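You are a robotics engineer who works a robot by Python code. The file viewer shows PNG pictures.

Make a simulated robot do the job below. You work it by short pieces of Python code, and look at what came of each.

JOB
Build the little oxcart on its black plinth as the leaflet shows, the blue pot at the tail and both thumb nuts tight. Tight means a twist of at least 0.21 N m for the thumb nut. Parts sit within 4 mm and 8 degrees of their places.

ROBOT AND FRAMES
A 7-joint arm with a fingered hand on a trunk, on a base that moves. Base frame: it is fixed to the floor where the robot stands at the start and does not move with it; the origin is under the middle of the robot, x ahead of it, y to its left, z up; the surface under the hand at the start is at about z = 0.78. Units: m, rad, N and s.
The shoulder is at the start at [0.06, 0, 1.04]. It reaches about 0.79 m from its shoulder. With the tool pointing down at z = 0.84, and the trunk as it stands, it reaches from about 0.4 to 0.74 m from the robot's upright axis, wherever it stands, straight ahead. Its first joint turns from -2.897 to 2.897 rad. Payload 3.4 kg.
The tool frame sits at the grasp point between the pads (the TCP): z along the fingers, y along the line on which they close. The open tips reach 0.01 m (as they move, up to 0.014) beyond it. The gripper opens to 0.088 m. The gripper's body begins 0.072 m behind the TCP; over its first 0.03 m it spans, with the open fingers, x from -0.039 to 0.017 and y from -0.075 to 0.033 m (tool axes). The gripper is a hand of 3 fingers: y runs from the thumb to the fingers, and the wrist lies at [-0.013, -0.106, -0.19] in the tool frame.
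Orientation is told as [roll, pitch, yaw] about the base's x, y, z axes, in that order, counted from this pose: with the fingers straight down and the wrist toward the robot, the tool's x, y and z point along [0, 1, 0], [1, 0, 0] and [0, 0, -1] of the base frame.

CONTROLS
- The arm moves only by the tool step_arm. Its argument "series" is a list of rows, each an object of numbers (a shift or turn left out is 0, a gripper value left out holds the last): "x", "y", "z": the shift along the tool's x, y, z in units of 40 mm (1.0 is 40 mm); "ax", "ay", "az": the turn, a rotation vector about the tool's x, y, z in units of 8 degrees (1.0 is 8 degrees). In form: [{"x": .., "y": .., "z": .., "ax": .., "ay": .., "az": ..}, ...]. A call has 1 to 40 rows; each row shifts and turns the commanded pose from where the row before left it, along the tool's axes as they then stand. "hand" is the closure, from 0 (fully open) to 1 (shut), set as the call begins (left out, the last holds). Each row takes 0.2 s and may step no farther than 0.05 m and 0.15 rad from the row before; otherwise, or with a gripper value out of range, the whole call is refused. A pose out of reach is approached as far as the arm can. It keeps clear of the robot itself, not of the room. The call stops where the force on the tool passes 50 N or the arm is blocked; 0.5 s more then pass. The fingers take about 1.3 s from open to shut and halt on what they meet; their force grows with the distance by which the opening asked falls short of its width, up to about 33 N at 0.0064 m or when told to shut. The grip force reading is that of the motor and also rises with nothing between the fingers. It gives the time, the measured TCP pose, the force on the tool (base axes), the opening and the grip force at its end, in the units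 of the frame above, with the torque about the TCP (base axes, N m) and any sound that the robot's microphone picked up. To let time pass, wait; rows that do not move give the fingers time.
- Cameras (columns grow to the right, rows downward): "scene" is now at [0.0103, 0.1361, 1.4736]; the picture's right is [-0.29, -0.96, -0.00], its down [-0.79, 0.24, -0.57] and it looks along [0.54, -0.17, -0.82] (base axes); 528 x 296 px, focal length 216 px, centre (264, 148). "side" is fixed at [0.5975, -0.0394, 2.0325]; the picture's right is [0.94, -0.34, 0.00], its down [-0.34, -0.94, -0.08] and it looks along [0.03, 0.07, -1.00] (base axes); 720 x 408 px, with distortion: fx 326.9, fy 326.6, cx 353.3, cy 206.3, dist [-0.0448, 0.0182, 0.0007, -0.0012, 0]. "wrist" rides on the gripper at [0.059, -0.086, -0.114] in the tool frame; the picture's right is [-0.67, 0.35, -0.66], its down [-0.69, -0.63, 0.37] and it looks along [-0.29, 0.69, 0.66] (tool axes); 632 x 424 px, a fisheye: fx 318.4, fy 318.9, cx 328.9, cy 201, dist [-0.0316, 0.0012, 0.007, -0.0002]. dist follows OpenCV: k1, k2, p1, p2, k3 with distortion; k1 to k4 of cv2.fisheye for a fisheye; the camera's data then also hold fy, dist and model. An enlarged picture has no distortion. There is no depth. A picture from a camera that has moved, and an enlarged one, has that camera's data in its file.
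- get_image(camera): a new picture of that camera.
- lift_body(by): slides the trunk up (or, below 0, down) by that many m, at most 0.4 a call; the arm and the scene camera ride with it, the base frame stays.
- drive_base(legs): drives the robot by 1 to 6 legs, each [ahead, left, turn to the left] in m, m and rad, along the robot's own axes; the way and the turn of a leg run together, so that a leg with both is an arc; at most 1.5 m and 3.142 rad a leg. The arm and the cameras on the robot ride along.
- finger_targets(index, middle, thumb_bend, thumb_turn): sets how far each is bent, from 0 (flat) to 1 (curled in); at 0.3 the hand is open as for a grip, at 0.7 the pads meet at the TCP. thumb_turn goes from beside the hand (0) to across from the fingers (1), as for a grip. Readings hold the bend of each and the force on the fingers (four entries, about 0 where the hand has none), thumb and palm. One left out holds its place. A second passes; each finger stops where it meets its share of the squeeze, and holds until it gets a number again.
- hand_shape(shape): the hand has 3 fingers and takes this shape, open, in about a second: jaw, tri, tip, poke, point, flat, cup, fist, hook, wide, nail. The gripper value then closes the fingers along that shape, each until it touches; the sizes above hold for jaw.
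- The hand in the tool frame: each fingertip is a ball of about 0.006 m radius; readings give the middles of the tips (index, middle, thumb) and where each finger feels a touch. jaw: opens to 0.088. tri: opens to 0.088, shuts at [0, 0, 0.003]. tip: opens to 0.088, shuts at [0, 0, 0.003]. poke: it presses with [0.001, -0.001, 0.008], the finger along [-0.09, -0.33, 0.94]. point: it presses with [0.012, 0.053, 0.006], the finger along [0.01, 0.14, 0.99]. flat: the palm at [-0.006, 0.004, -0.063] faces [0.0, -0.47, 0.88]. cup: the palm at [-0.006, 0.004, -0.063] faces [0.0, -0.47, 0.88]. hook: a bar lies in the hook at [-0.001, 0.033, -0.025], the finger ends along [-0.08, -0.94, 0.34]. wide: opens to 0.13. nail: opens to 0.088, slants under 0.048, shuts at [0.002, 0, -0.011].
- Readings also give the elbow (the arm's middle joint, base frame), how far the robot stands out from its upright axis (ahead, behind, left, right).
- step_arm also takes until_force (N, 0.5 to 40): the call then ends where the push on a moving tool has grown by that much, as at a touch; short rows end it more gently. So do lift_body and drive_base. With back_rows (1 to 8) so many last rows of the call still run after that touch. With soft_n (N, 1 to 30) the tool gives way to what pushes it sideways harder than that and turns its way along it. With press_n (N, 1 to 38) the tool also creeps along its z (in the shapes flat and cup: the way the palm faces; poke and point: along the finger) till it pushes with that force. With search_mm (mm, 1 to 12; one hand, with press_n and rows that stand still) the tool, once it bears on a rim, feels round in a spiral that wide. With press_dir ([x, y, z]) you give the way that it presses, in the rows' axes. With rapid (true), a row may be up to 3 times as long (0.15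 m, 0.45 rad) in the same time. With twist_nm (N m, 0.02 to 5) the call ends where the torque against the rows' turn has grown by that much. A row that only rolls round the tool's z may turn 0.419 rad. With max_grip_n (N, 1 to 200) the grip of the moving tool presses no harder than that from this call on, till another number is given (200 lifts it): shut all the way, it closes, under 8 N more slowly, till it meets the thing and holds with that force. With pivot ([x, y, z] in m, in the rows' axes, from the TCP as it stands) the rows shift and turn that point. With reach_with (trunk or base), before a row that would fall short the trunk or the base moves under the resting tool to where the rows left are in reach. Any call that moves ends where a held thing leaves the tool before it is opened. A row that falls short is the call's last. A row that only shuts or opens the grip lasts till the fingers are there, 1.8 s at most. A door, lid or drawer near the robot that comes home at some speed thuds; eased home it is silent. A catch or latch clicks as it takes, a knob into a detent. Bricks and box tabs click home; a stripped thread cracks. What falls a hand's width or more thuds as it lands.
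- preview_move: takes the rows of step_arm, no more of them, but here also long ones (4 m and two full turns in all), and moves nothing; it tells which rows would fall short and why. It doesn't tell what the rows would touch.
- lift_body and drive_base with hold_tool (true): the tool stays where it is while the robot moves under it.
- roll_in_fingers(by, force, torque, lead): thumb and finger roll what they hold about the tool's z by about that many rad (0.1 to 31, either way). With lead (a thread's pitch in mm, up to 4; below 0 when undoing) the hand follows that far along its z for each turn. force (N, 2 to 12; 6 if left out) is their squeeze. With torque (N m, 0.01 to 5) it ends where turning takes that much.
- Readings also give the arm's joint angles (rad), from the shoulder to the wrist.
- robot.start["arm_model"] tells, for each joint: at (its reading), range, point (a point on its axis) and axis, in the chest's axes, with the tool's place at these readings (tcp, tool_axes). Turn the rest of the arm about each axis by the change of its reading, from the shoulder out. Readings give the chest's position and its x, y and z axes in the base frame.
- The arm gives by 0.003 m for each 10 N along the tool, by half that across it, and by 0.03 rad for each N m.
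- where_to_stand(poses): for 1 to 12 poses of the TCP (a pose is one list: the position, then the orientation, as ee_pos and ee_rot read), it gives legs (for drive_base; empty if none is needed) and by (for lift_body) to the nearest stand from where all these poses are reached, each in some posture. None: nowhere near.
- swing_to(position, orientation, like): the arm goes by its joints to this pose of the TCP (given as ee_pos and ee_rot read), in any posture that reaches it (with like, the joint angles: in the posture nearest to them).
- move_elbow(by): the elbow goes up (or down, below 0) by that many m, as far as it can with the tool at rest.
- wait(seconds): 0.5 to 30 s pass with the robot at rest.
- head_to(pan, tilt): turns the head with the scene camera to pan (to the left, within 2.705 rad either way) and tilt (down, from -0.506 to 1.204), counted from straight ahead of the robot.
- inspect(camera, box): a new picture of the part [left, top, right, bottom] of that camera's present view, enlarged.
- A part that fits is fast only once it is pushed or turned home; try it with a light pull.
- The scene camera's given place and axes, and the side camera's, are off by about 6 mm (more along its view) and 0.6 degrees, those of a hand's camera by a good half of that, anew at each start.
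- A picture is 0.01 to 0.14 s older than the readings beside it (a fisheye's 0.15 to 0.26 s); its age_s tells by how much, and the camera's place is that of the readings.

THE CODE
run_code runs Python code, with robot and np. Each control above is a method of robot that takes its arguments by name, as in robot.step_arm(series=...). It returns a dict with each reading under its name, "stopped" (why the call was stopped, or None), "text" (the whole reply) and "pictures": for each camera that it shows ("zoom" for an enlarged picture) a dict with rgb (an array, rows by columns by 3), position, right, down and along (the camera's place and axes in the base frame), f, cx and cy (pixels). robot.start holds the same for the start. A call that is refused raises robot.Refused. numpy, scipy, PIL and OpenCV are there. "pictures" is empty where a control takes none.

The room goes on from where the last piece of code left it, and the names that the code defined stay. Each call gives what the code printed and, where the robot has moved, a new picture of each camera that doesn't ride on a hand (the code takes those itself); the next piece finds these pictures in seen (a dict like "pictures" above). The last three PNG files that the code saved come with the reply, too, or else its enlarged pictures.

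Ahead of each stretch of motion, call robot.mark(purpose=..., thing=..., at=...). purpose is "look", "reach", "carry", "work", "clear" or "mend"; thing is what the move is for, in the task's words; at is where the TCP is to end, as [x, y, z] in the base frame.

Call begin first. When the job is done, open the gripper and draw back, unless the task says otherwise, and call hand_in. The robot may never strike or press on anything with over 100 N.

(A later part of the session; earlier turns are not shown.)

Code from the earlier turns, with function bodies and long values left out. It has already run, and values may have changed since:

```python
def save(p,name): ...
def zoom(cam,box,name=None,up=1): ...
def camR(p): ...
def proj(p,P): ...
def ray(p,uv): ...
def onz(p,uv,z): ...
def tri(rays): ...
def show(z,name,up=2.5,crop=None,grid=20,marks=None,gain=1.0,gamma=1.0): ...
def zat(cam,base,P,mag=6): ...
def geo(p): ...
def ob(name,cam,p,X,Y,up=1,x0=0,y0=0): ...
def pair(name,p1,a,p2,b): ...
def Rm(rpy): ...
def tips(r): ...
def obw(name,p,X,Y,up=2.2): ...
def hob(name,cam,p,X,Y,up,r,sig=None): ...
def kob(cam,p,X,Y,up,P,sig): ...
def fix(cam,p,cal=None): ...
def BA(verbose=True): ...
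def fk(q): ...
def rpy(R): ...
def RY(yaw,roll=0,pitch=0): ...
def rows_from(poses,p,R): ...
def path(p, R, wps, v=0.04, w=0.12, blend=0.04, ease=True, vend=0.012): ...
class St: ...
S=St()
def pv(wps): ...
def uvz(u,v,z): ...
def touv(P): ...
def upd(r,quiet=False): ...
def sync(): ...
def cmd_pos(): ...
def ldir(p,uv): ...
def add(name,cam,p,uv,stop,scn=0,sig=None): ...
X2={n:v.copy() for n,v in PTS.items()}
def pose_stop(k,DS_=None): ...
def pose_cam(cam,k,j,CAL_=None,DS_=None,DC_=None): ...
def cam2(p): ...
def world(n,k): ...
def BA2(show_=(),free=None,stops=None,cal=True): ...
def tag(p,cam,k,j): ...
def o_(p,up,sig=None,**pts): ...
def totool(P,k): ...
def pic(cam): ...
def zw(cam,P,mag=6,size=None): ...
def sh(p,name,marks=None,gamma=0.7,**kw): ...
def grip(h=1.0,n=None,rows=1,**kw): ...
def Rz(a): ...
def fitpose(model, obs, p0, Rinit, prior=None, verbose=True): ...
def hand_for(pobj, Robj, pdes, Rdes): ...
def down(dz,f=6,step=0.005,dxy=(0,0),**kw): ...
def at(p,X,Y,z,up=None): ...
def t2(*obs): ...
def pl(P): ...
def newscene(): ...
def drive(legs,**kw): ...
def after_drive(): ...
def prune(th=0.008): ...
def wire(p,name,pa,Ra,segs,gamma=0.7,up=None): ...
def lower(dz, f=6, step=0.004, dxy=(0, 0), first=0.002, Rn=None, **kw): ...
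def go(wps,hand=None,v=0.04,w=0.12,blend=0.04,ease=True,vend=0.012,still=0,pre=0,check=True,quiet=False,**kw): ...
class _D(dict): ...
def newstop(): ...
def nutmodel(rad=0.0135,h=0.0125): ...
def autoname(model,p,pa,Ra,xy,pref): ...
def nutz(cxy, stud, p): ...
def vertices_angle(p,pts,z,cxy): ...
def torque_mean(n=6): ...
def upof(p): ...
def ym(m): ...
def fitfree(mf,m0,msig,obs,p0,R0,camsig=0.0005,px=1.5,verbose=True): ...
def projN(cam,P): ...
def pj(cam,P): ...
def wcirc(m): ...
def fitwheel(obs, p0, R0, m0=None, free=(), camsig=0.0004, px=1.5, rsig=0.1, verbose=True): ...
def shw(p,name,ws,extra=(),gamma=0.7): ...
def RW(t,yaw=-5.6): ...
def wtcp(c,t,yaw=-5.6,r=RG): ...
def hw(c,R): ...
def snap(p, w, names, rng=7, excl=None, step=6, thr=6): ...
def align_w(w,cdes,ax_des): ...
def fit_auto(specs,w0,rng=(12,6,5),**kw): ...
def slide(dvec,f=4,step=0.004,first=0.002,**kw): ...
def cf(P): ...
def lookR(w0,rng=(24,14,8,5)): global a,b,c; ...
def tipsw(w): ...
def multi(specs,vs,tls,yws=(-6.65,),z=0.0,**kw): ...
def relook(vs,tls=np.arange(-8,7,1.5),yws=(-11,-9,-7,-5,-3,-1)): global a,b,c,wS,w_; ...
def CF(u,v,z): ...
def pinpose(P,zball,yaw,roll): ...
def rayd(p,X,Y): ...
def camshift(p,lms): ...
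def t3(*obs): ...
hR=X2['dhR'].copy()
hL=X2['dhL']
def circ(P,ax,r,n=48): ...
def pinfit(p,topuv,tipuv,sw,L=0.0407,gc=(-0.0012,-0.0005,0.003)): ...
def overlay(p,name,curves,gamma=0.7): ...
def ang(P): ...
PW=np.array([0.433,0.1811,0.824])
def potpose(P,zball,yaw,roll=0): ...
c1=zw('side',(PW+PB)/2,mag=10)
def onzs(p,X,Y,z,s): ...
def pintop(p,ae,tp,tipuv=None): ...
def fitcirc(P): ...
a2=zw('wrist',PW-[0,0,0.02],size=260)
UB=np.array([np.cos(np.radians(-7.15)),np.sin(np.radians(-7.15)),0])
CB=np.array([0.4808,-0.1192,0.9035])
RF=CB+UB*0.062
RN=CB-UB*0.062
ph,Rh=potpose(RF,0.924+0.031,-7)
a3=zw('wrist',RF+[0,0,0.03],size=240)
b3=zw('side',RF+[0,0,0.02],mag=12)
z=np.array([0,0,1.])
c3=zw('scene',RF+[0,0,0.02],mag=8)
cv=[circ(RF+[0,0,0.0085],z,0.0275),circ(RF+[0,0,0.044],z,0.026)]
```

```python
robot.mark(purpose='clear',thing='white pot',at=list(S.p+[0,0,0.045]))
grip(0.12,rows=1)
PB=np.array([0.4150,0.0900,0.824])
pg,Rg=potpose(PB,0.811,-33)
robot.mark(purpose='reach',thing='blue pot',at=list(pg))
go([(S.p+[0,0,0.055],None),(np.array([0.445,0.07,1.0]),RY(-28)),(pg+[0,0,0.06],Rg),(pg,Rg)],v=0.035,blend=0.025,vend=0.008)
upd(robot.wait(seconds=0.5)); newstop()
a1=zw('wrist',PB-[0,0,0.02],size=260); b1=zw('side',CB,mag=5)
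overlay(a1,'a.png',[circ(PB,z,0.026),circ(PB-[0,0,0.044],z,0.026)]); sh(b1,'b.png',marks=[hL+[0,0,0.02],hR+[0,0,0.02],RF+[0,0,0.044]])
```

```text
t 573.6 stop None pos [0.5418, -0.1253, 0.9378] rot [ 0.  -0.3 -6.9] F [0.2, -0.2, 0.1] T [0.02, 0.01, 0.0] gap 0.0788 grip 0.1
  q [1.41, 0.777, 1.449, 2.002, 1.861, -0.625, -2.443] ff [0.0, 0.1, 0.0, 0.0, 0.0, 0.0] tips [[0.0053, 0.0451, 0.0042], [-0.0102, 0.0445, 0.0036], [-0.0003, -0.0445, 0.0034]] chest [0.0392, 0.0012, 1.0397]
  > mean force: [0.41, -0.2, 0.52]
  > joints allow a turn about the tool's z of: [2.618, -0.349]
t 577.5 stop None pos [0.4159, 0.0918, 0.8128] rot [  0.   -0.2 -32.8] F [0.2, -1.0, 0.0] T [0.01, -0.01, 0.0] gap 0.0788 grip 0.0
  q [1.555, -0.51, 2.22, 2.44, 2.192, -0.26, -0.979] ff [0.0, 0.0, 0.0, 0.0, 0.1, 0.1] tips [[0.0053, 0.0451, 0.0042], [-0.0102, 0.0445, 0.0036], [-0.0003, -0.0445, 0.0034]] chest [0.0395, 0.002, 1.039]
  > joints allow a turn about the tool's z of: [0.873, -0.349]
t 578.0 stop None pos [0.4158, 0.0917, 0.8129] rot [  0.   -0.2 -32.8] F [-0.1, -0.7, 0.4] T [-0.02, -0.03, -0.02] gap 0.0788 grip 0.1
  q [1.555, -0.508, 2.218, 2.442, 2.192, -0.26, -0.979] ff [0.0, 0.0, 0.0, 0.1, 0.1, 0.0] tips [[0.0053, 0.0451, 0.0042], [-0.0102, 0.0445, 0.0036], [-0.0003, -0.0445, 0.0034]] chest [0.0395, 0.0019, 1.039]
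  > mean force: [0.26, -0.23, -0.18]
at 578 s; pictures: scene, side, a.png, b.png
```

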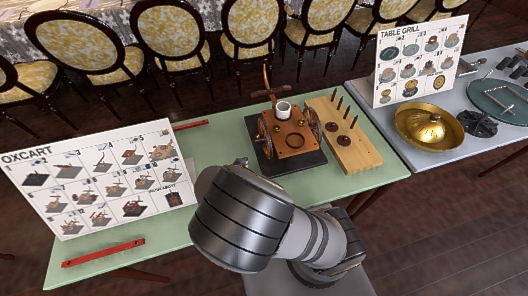

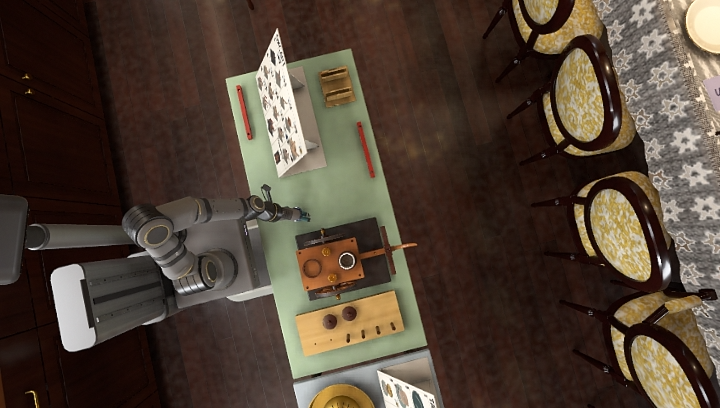

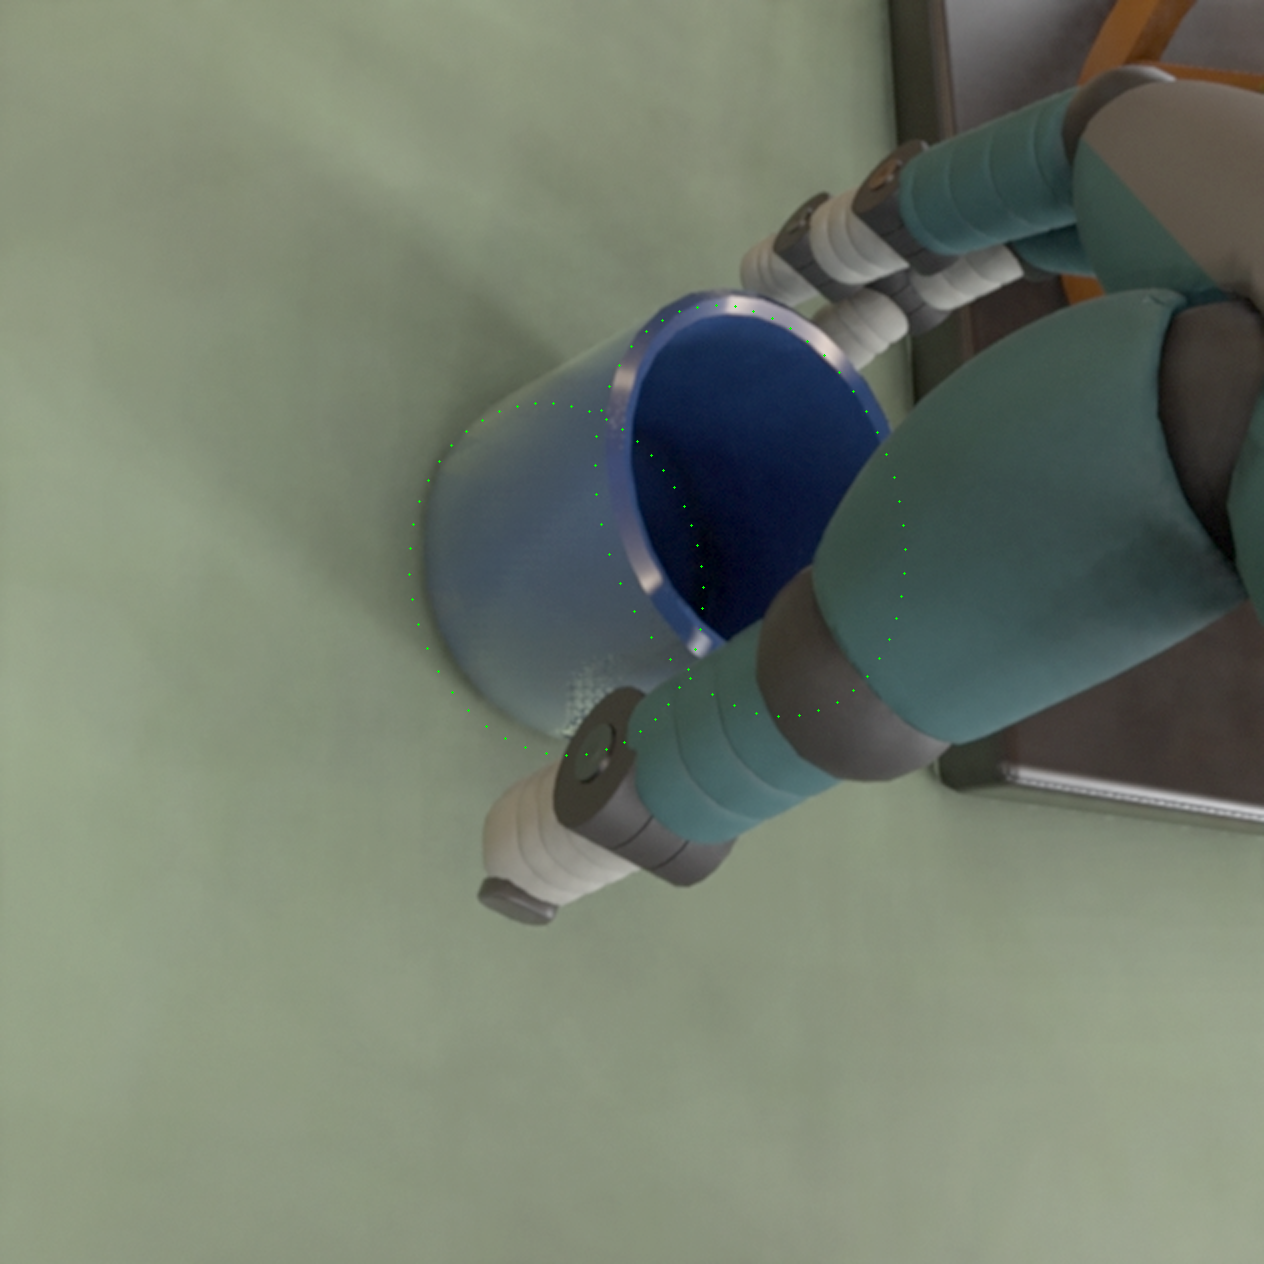

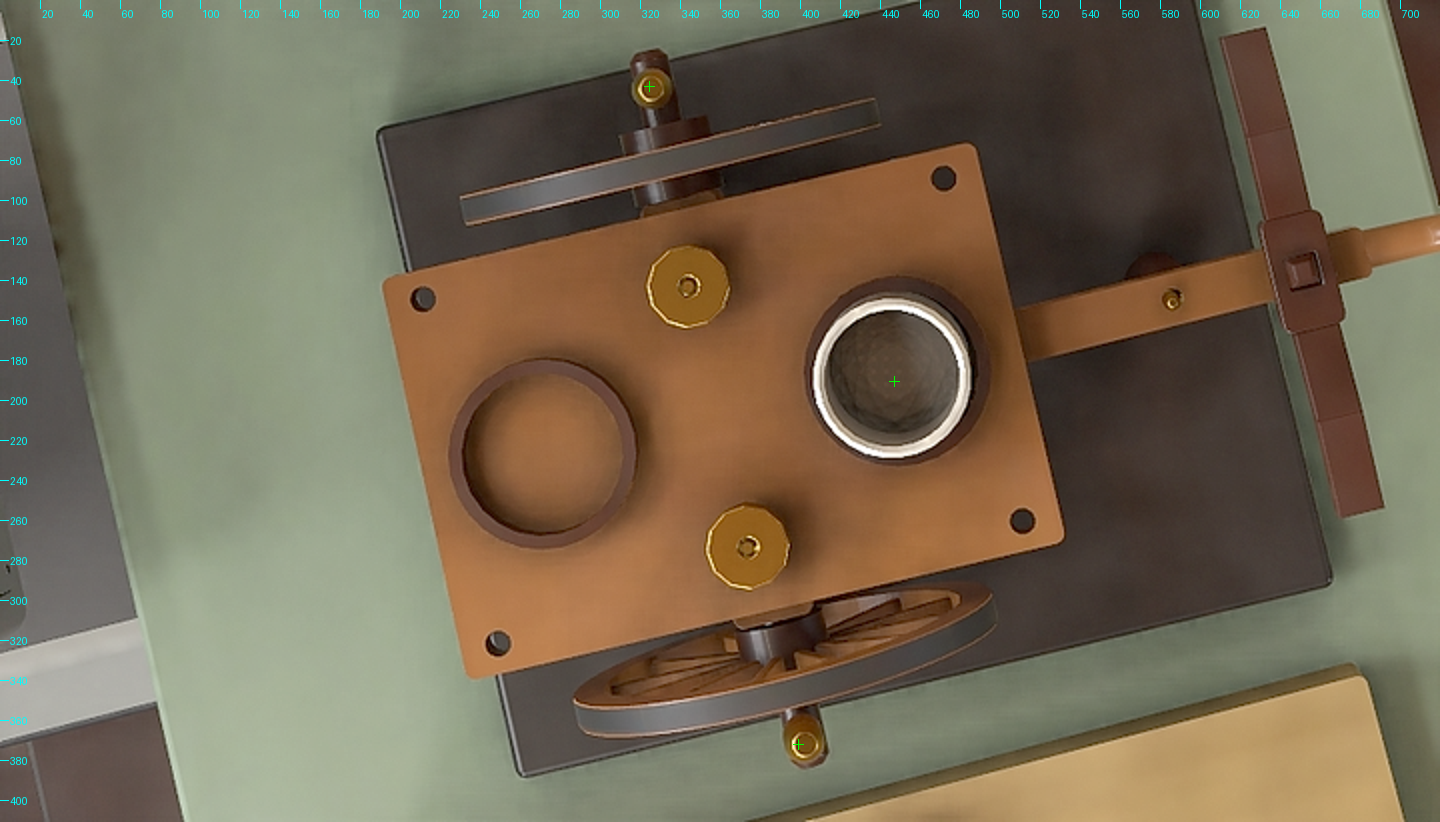

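```python
grip(1.0,n=12,rows=4)
assert S.r['finger forces'][4]>5
ph,Rh=potpose(RN,0.924+0.0305,-4)
robot.mark(purpose='carry',thing='blue pot',at=list(ph-[0,0,0.02]))
go([(S.p+[0.002,0,0.07],None),(np.array([0.43,0.075,1.015]),RY(-25)),(ph+[0.005,0.02,0.06],Rh),(ph,Rh)],v=0.035,blend=0.03,vend=0.008)
upd(robot.wait(seconds=0.5)); newstop()
a3=zw('wrist',RN+[0,0,0.03],size=240); b3=zw('side',RN+[0,0,0.02],mag=12); c3=zw('scene',RN+[0,0,0.02],mag=8)
cv=[circ(RN+[0,0,0.0085],z,0.0275),circ(RN+[0,0,0.0085],z,0.032),circ(RN+[0,0,0.0205],z,0.026),circ(RN+[0,0,0.0645],z,0.026)]
overlay(a3,'a.png',cv); overlay(b3,'b.png',cv); overlay(c3,'c.png',cv)
```

```text
t 580.6 stop None pos [0.4158, 0.0918, 0.8128] rot [  0.   -0.1 -32.8] F [0.1, 0.3, -0.1] T [0.01, -0.02, -0.01] gap 0.0452 grip 12.6
  q [1.555, -0.508, 2.218, 2.44, 2.192, -0.26, -0.979] ff [7.3, 2.6, 0.1, 0.1, 9.9, 0.0] tips [[0.0046, 0.0245, 0.0031], [-0.0091, 0.0236, 0.0031], [0.0003, -0.0327, 0.0027]] chest [0.0395, 0.002, 1.039]
  > mean force: [-0.01, -0.12, 0.08]
  > touch: [[0.0057, 0.021, 0.0038], [-0.0072, 0.0185, 0.0031], [0.0002, -0.0295, 0.0028]]
  > joints allow a turn about the tool's z of: [0.873, -0.349]
t 584.3 stop None pos [0.4184, -0.1091, 0.9578] rot [ 0.2  0.  -3.9] F [0.0, -0.5, -0.9] T [-0.02, 0.0, -0.01] gap 0.0426 grip 11.7
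  q [1.937, 1.178, 1.963, 2.442, 1.733, -0.967, -2.471] ff [8.2, 2.8, 0.1, 0.0, 11.0, 0.1] tips [[0.0044, 0.0235, 0.0037], [-0.0103, 0.0241, 0.0036], [0.0003, -0.0327, 0.0027]] chest [0.0389, 0.0015, 1.0391]
  > touch: [[0.006, 0.0206, 0.0039], [-0.0077, 0.0199, 0.0026], [-0.0008, -0.0287, 0.0033]]
  > joints allow a turn about the tool's z of: [6.283, -0.349]
t 584.8 stop None pos [0.4186, -0.1088, 0.9578] rot [ 0.1  0.  -3.9] F [0.1, 0.0, -1.3] T [0.0, -0.02, -0.01] gap 0.0426 grip 11.6
  q [1.936, 1.176, 1.963, 2.442, 1.733, -0.967, -2.47] ff [8.3, 2.7, 0.1, 0.1, 11.0, 0.0] tips [[0.0044, 0.0235, 0.0037], [-0.0103, 0.0241, 0.0036], [0.0003, -0.0327, 0.0027]] chest [0.0389, 0.0015, 1.0391]
  > mean force: [-0.05, 0.33, -0.62]
  > touch: [[0.0052, 0.0206, 0.0038], [-0.008, 0.0202, 0.0028], [-0.0001, -0.0292, 0.0026]]
at 585 s; pictures: scene, side, a.png, b.png, c.png
```

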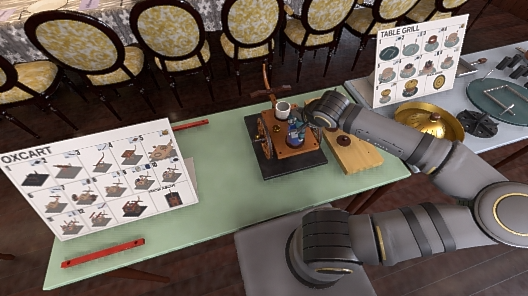

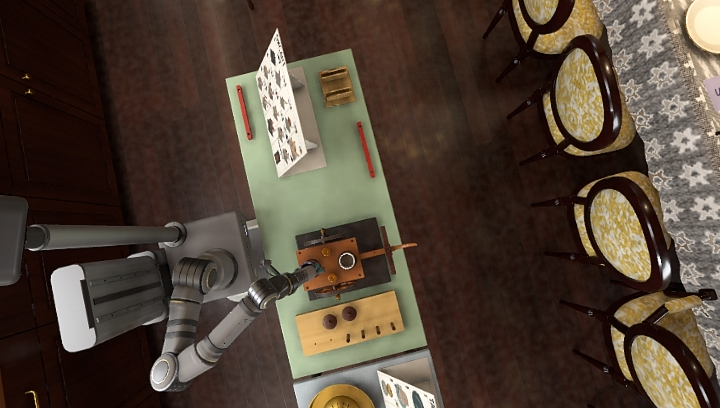

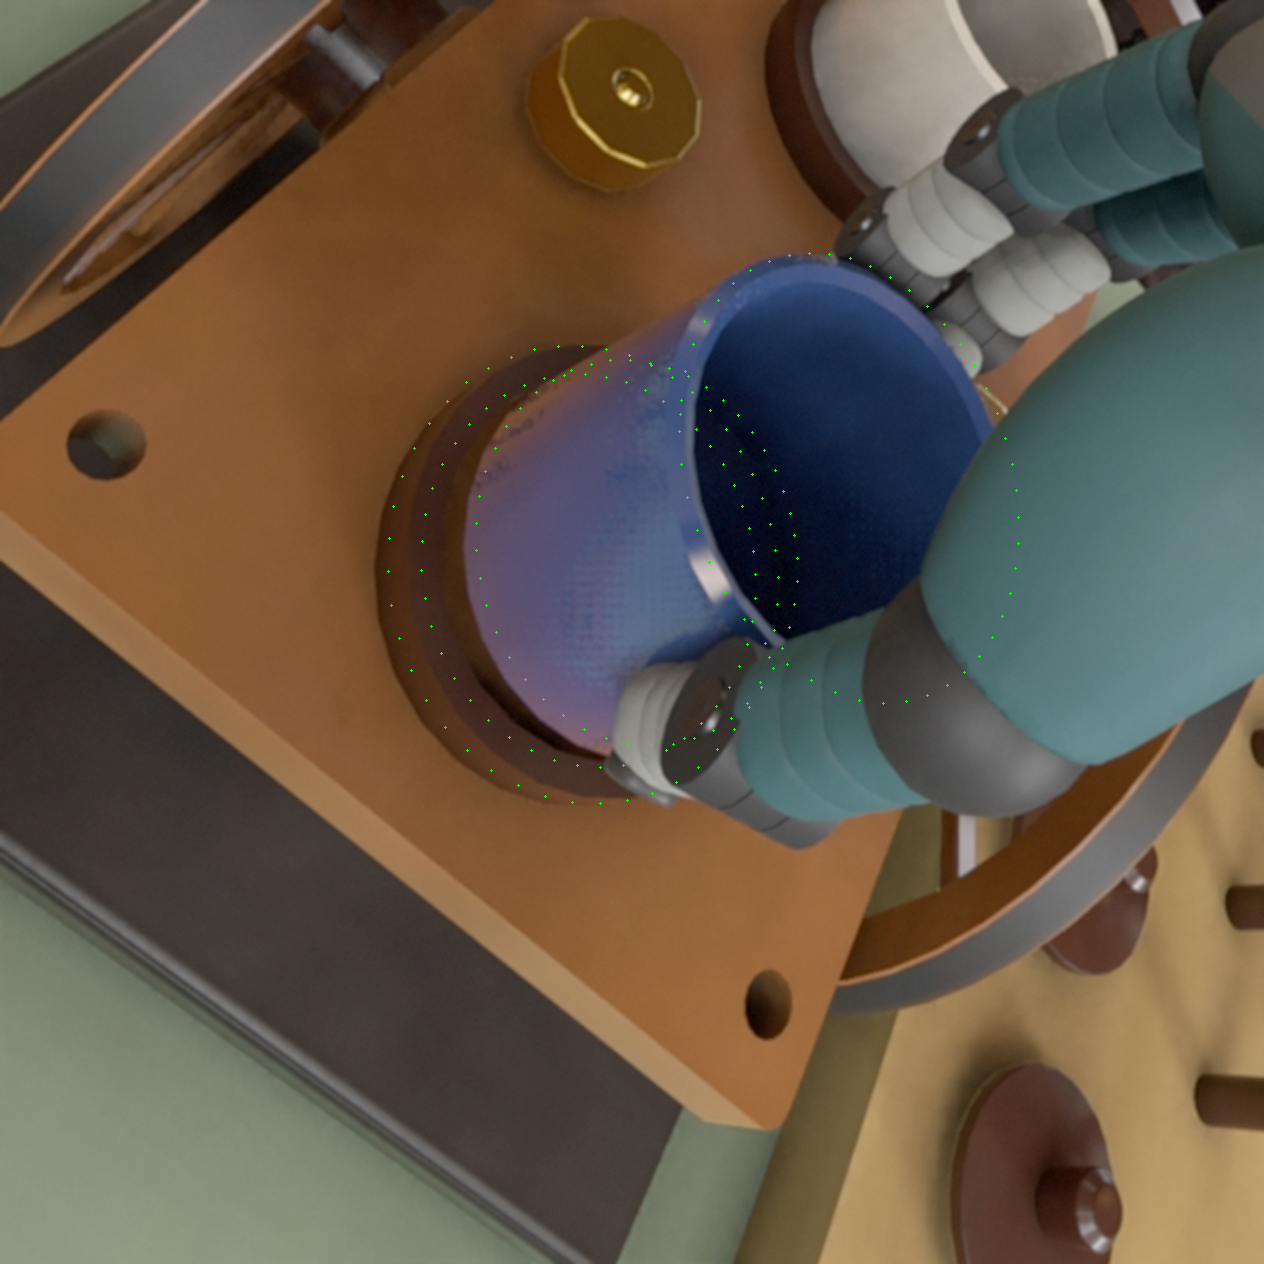

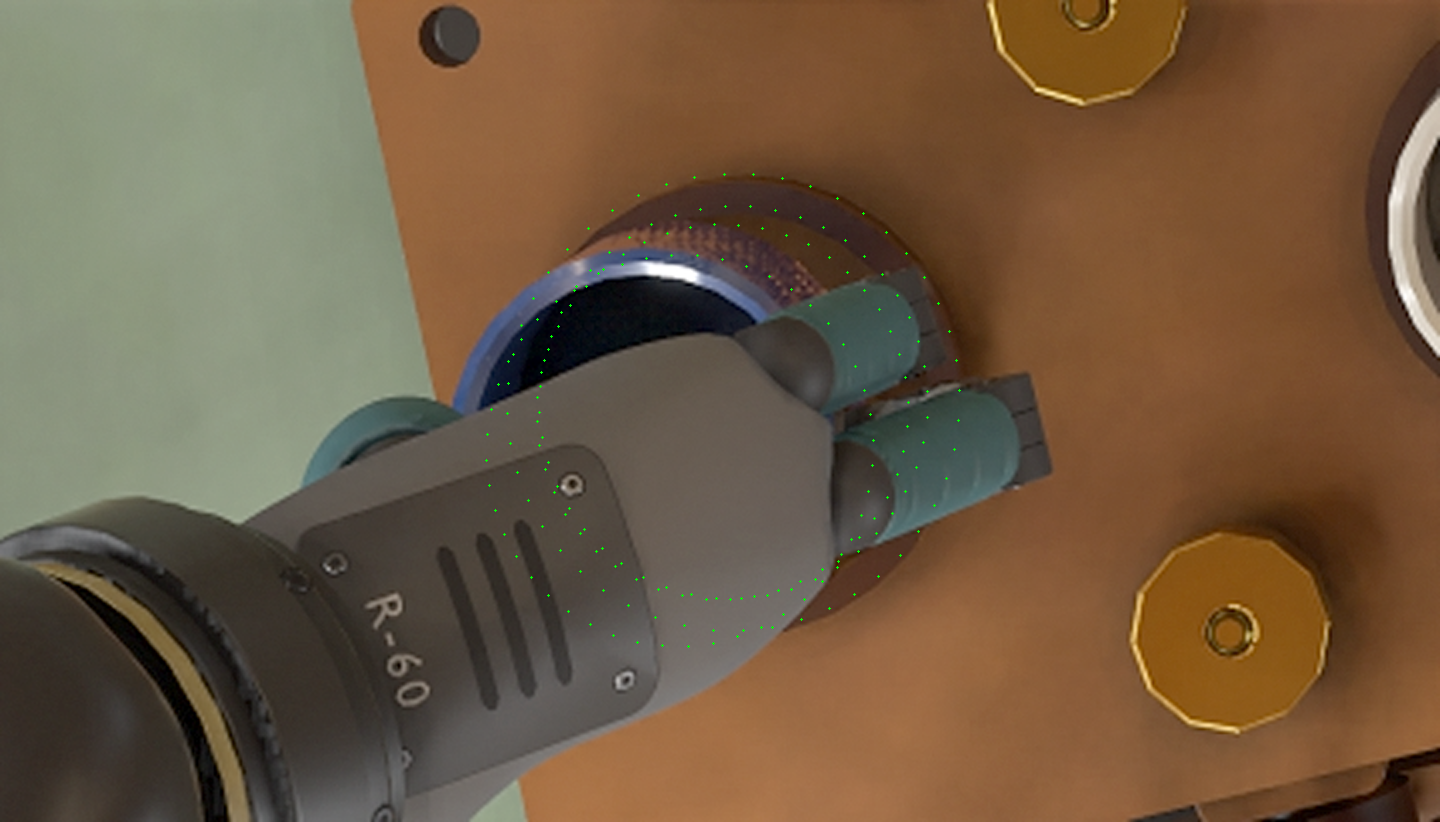

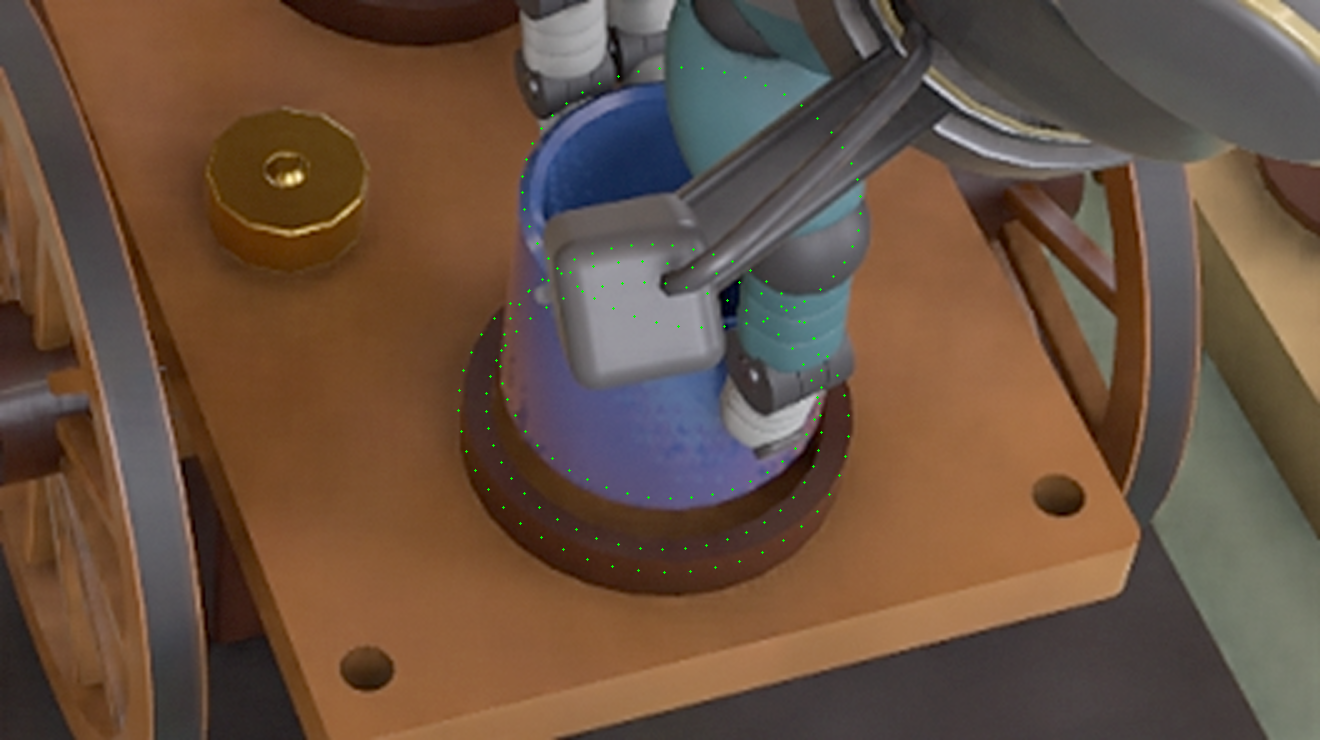

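```python
r=lower(0.0235,f=3,step=0.004,dxy=(0.0038,-0.0016),first=0.003)
upd(robot.wait(seconds=0.5)); newstop()
c3=zw('scene',RN+[0,0,0.02],mag=8)
cv=[circ(RN+[0,0,0.0085],z,0.0275),circ(RN+[0,0,0.044],z,0.026)]
overlay(c3,'c.png',cv)
```

```text
t 586.8 stop stopped in row 7: the force on the tool changed by as much as was asked; the commanded pose now lies on the row's line, as far along as the tool got pos [0.4232, -0.1108, 0.9403] rot [ 0.2  0.  -3.9] F [0.8, -1.6, -0.3] T [0.0, 0.0, 0.03] gap 0.0422 grip 12.1
  q [1.918, 1.169, 1.89, 2.452, 1.667, -0.92, -2.442] ff [8.7, 3.5, 0.0, 0.1, 11.2, 0.0] tips [[0.0061, 0.0236, 0.0038], [-0.0091, 0.0241, 0.0024], [-0.0004, -0.0328, 0.0023]] chest [0.039, 0.0014, 1.0391]
  > touch: [[0.0055, 0.0211, 0.004], [-0.0066, 0.0196, 0.0027], [-0.0003, -0.0291, 0.0024]]
  > joints allow a turn about the tool's z of: [6.283, -0.349]
  > stopped in row 7: the force on the tool changed by as much as was asked; the commanded pose now lies on the row's line, as far along as the tool got
cmd [ 0.4235 -0.1111  0.9404] [-9.8271  3.1031 11.6927]
t 587.3 stop None pos [0.4231, -0.1107, 0.9404] rot [ 0.2  0.  -3.9] F [1.4, -1.2, 0.6] T [-0.04, 0.03, 0.05] gap 0.0427 grip 12.5
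  q [1.918, 1.169, 1.89, 2.452, 1.667, -0.92, -2.443] ff [8.7, 3.6, 0.0, 0.0, 11.4, 0.1] tips [[0.0054, 0.0236, 0.0027], [-0.0091, 0.0229, 0.0027], [-0.0002, -0.0326, 0.0019]] chest [0.0389, 0.0014, 1.0391]
  > mean force: [1.02, -1.2, 0.24]
  > touch: [[0.0044, 0.0208, 0.0027], [-0.0071, 0.0198, 0.0039], [0.0002, -0.0287, 0.0019]]
at 587 s; pictures: scene, side, c.png
```

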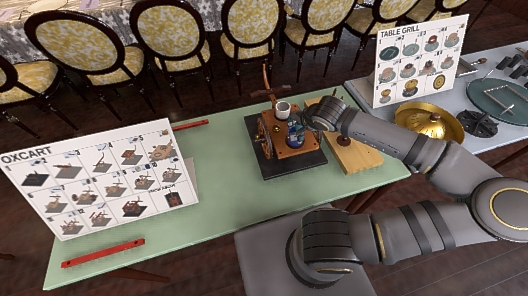

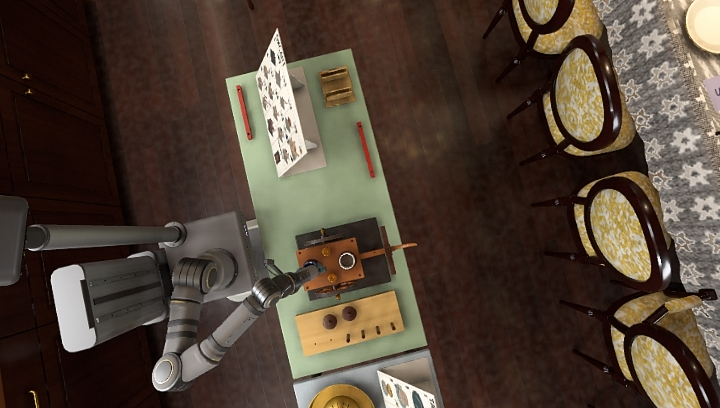

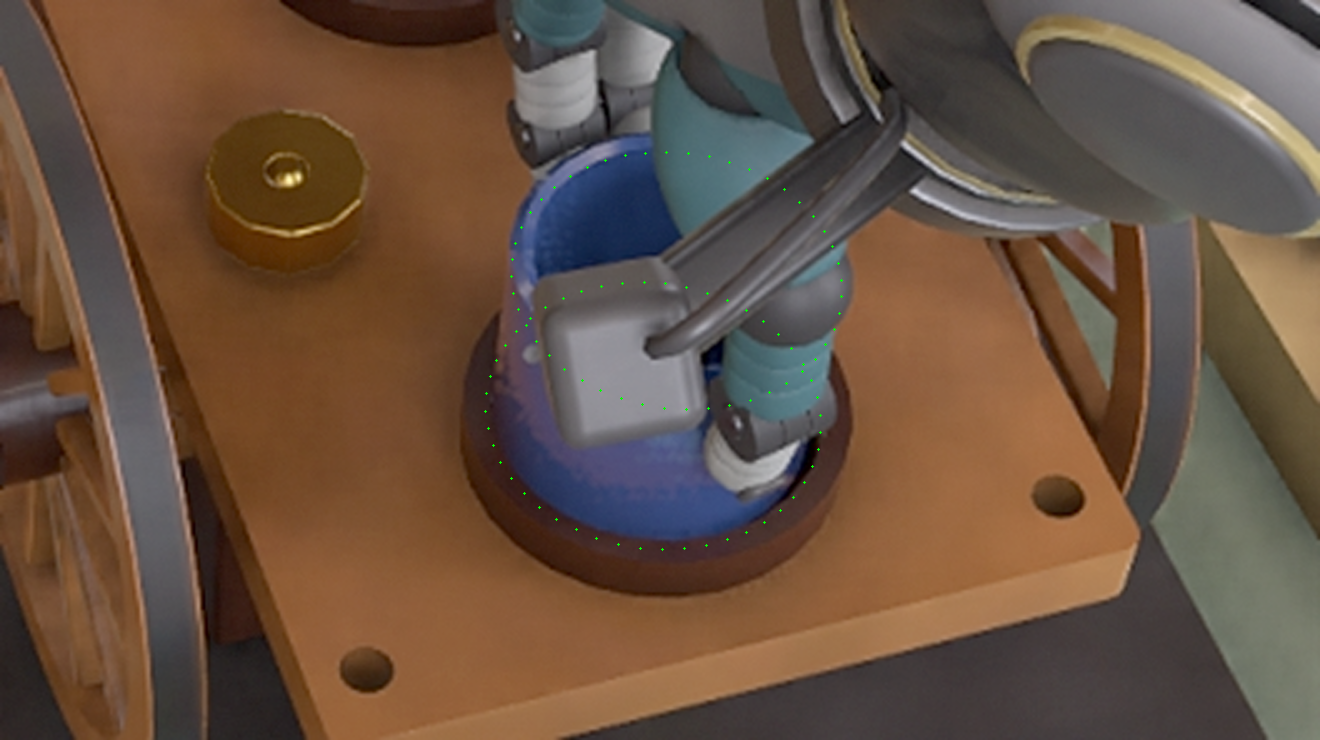

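```python
r=lower(0.006,f=3,step=0.002,dxy=(0.0006,-0.0007),first=0.001)
```

```text
t 588.8 stop stopped in row 4: the force on the tool changed by as much as was asked; the commanded pose now lies on the row's line, as far along as the tool got pos [0.4245, -0.1121, 0.9398] rot [ 0.2  0.  -3.9] F [0.3, -1.2, 1.8] T [0.01, -0.01, 0.03] gap 0.0427 grip 11.8
  q [1.918, 1.169, 1.881, 2.452, 1.662, -0.915, -2.445] ff [8.9, 3.5, 0.1, 0.0, 11.3, 0.2] tips [[0.0054, 0.0236, 0.0027], [-0.0091, 0.0229, 0.0027], [-0.0002, -0.0326, 0.0019]] chest [0.0389, 0.0013, 1.0391]
  > touch: [[0.0049, 0.0209, 0.0026], [-0.0073, 0.0198, 0.002], [-0.0002, -0.0302, 0.0018]]
  > joints allow a turn about the tool's z of: [6.283, -0.349]
  > stopped in row 4: the force on the tool changed by as much as was asked; the commanded pose now lies on the row's line, as far along as the tool got
cmd [ 0.424  -0.1117  0.9376] [-9.8331  3.08   11.6924]
at 589 s; pictures: scene, side
```

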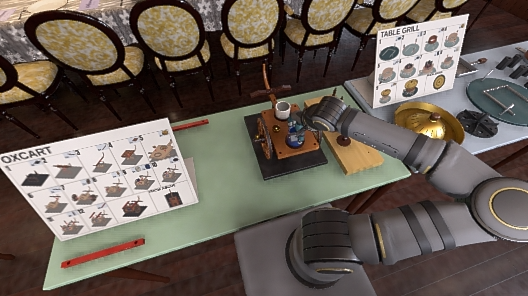

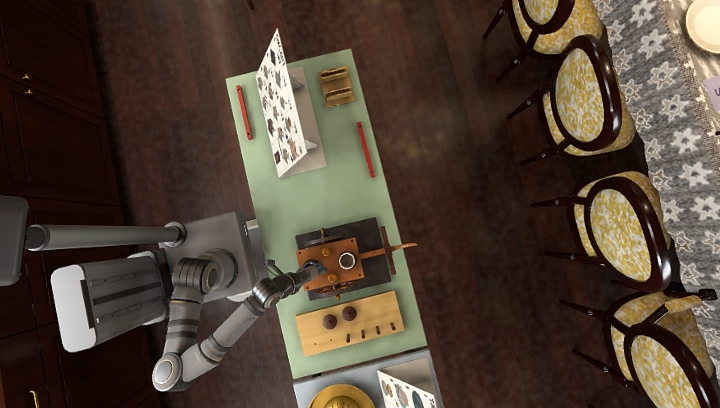

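```python
upd(robot.wait(seconds=0.5)); newstop()
a3=zw('wrist',RN+[0,0,0.02],size=240); b3=zw('side',RN+[0,0,0.02],mag=12); c3=zw('scene',RN+[0,0,0.02],mag=8)
cv=[circ(RN+[0,0,0.0085],z,0.0275),circ(RN+[0,0,0.0085],z,0.032),circ(RN+[0,0,0.044],z,0.026)]
overlay(a3,'a.png',cv); overlay(b3,'b.png',cv); overlay(c3,'c.png',cv)
```

```text
t 589.3 stop None pos [0.4244, -0.1121, 0.9398] rot [ 0.2  0.  -3.9] F [0.4, -1.0, 0.4] T [0.02, -0.01, 0.0] gap 0.0427 grip 12.0
  q [1.918, 1.169, 1.881, 2.452, 1.662, -0.915, -2.445] ff [8.9, 3.7, 0.0, 0.0, 11.2, 0.1] tips [[0.0054, 0.0236, 0.0027], [-0.0091, 0.0229, 0.0027], [-0.0002, -0.0326, 0.0019]] chest [0.0389, 0.0013, 1.0391]
  > mean force: [0.52, -1.55, 1.44]
  > touch: [[0.0043, 0.0211, 0.0032], [-0.007, 0.0206, 0.002], [0.0002, -0.0295, 0.0021]]
at 589 s; pictures: scene, side, a.png, b.png, c.png
```

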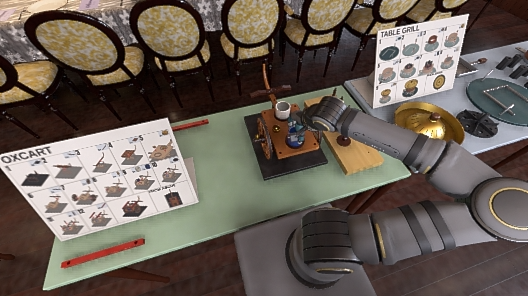

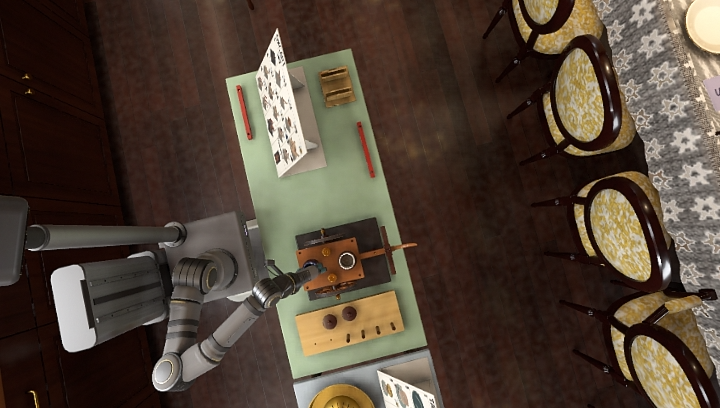

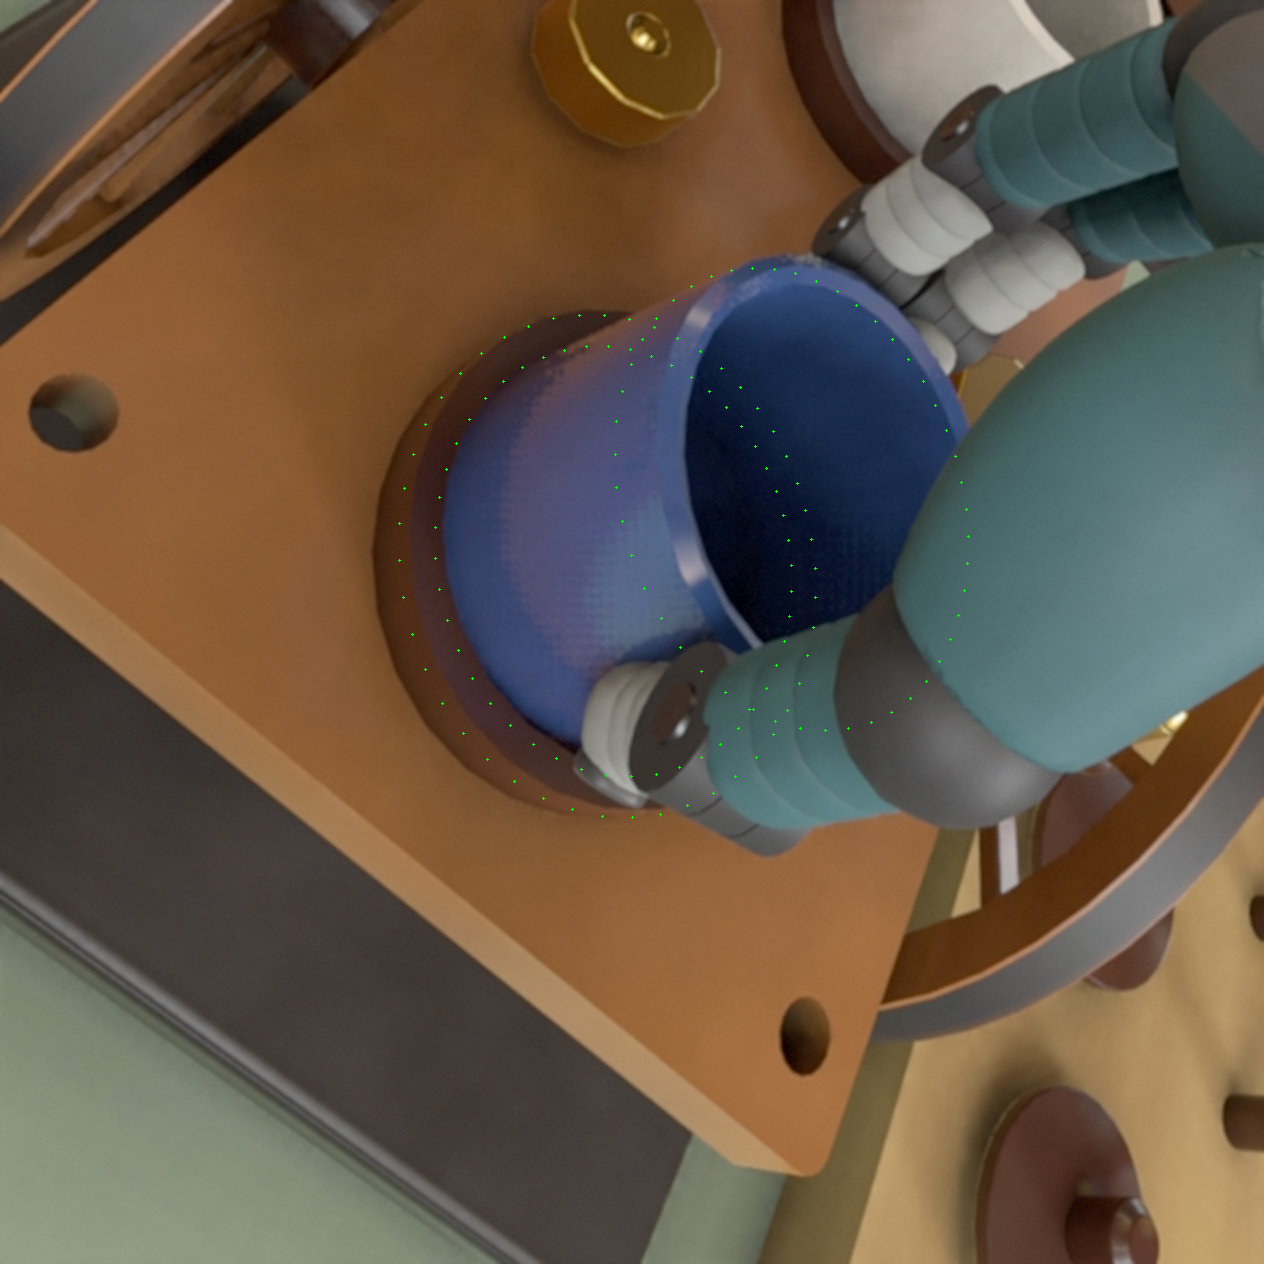

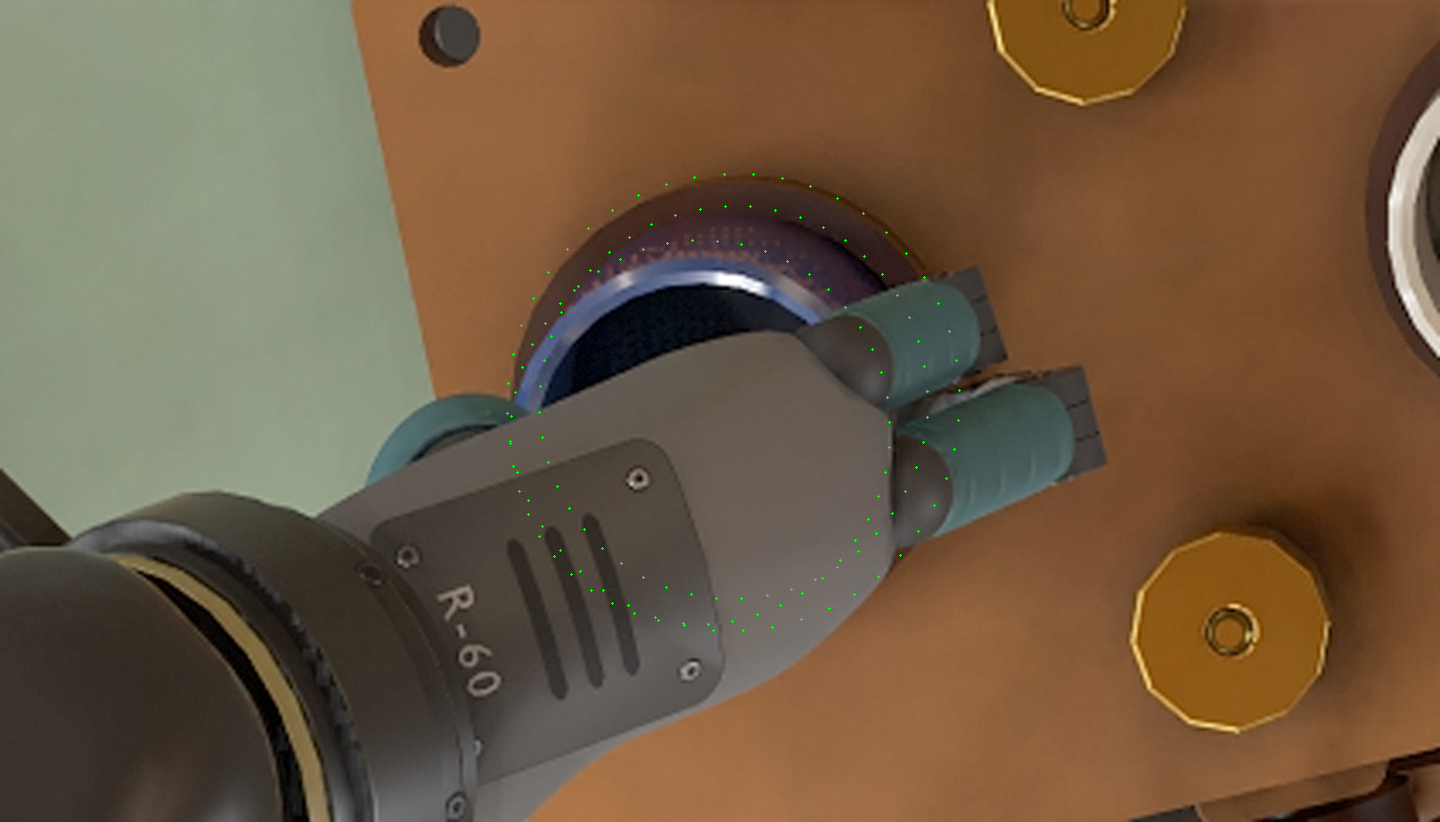

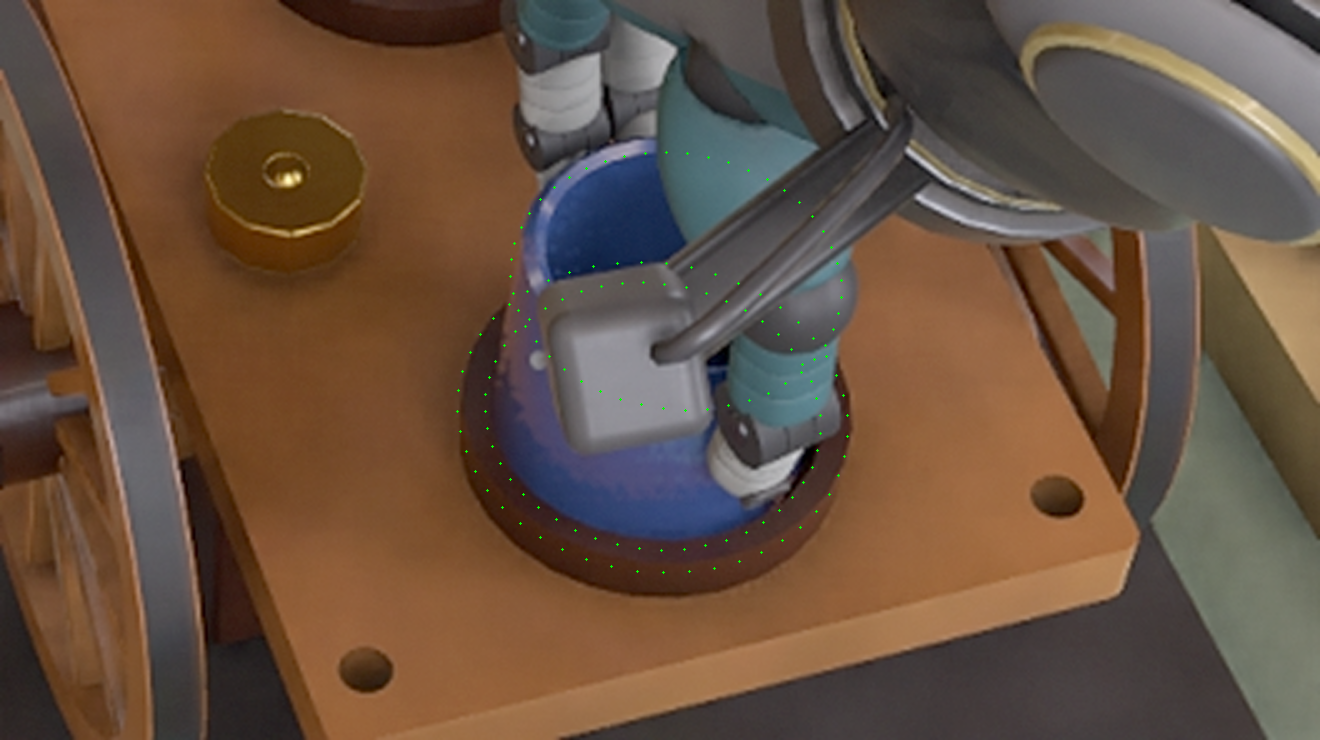

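```python
robot.mark(purpose='clear',thing='blue pot',at=list(S.p+[0,0,0.045]))
grip(0.2,rows=1)
LF=X2['lidF']; LN=X2['lidN']; print(LF,LN)
ph,Rh=pinpose(LF,0.858,4,0)
robot.mark(purpose='reach',thing='lid',at=list(ph))
go([(S.p+[0,0,0.05],None),(np.array([0.455,-0.30,0.99]),RY(2)),(ph,Rh)],v=0.035,blend=0.025,vend=0.008)
upd(robot.wait(seconds=0.5)); newstop()
a1=zw('wrist',LF-[0,0,0.015],size=170); b1=zw('side',CB,mag=6); c1=zw('scene',RN+[0,0,0.02],mag=8)
cv=[circ(RN+[0,0,0.0085],z,0.0275),circ(RN+[0,0,0.0085],z,0.032),circ(RN+[0,0,0.044],z,0.026),circ(RF+[0,0,0.044],z,0.026)]
sh(a1,'a.png',marks=[LF]); overlay(b1,'b.png',cv); overlay(c1,'c.png',cv)
```

```text
t 590.6 stop None pos [0.4242, -0.1116, 0.9394] rot [ 0.2  0.  -3.9] F [0.3, 0.0, 0.1] T [-0.02, -0.01, -0.04] gap 0.0692 grip 0.1
  q [1.918, 1.169, 1.88, 2.454, 1.658, -0.915, -2.442] ff [0.1, 0.0, 0.0, 0.0, 0.0, 0.1] tips [[0.0053, 0.0405, 0.0036], [-0.0094, 0.0402, 0.0033], [0.0003, -0.0422, 0.0017]] chest [0.0389, 0.0015, 1.0391]
  > mean force: [0.23, -0.75, 0.29]
  > joints allow a turn about the tool's z of: [6.283, -0.349]
[ 0.4791 -0.3185  0.8383] [ 0.4021 -0.323   0.8379]
Traceback (most recent call last):
  File "code181", line 7, in <module>
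    go([(S.p+[0,0,0.05],None),(np.array([0.455,-0.30,0.99]),RY(2)),(ph,Rh)],v=0.035,blend=0.025,vend=0.008)
    ~~^^^^^^^^^^^^^^^^^^^^^^^^^^^^^^^^^^^^^^^^^^^^^^^^^^^^^^^^^^^^^^^^^^^^^^^^^^^^^^^^^^^^^^^^^^^^^^^^^^^^^
  File "code47", line 8, in go
    if 'every row is in reach' not in t: raise RuntimeError(t)
                                         ^^^^^^^^^^^^^^^^^^^^^
RuntimeError: would fall short: row 8, 9, 10, 11, 13 (row 8: joint 7 at its end (1 is at the shoulder); short by 0.032 m and 0.017 rad; another posture of the arm reaches the last pose; with reach_with the robot looks for a place from which the rows are in reach)
fingertips at the last pose, as now bent (base frame): [[0.52, -0.309, 0.857], [0.521, -0.324, 0.858], [0.438, -0.319, 0.859]]
at 591 s; pictures: scene, side
```

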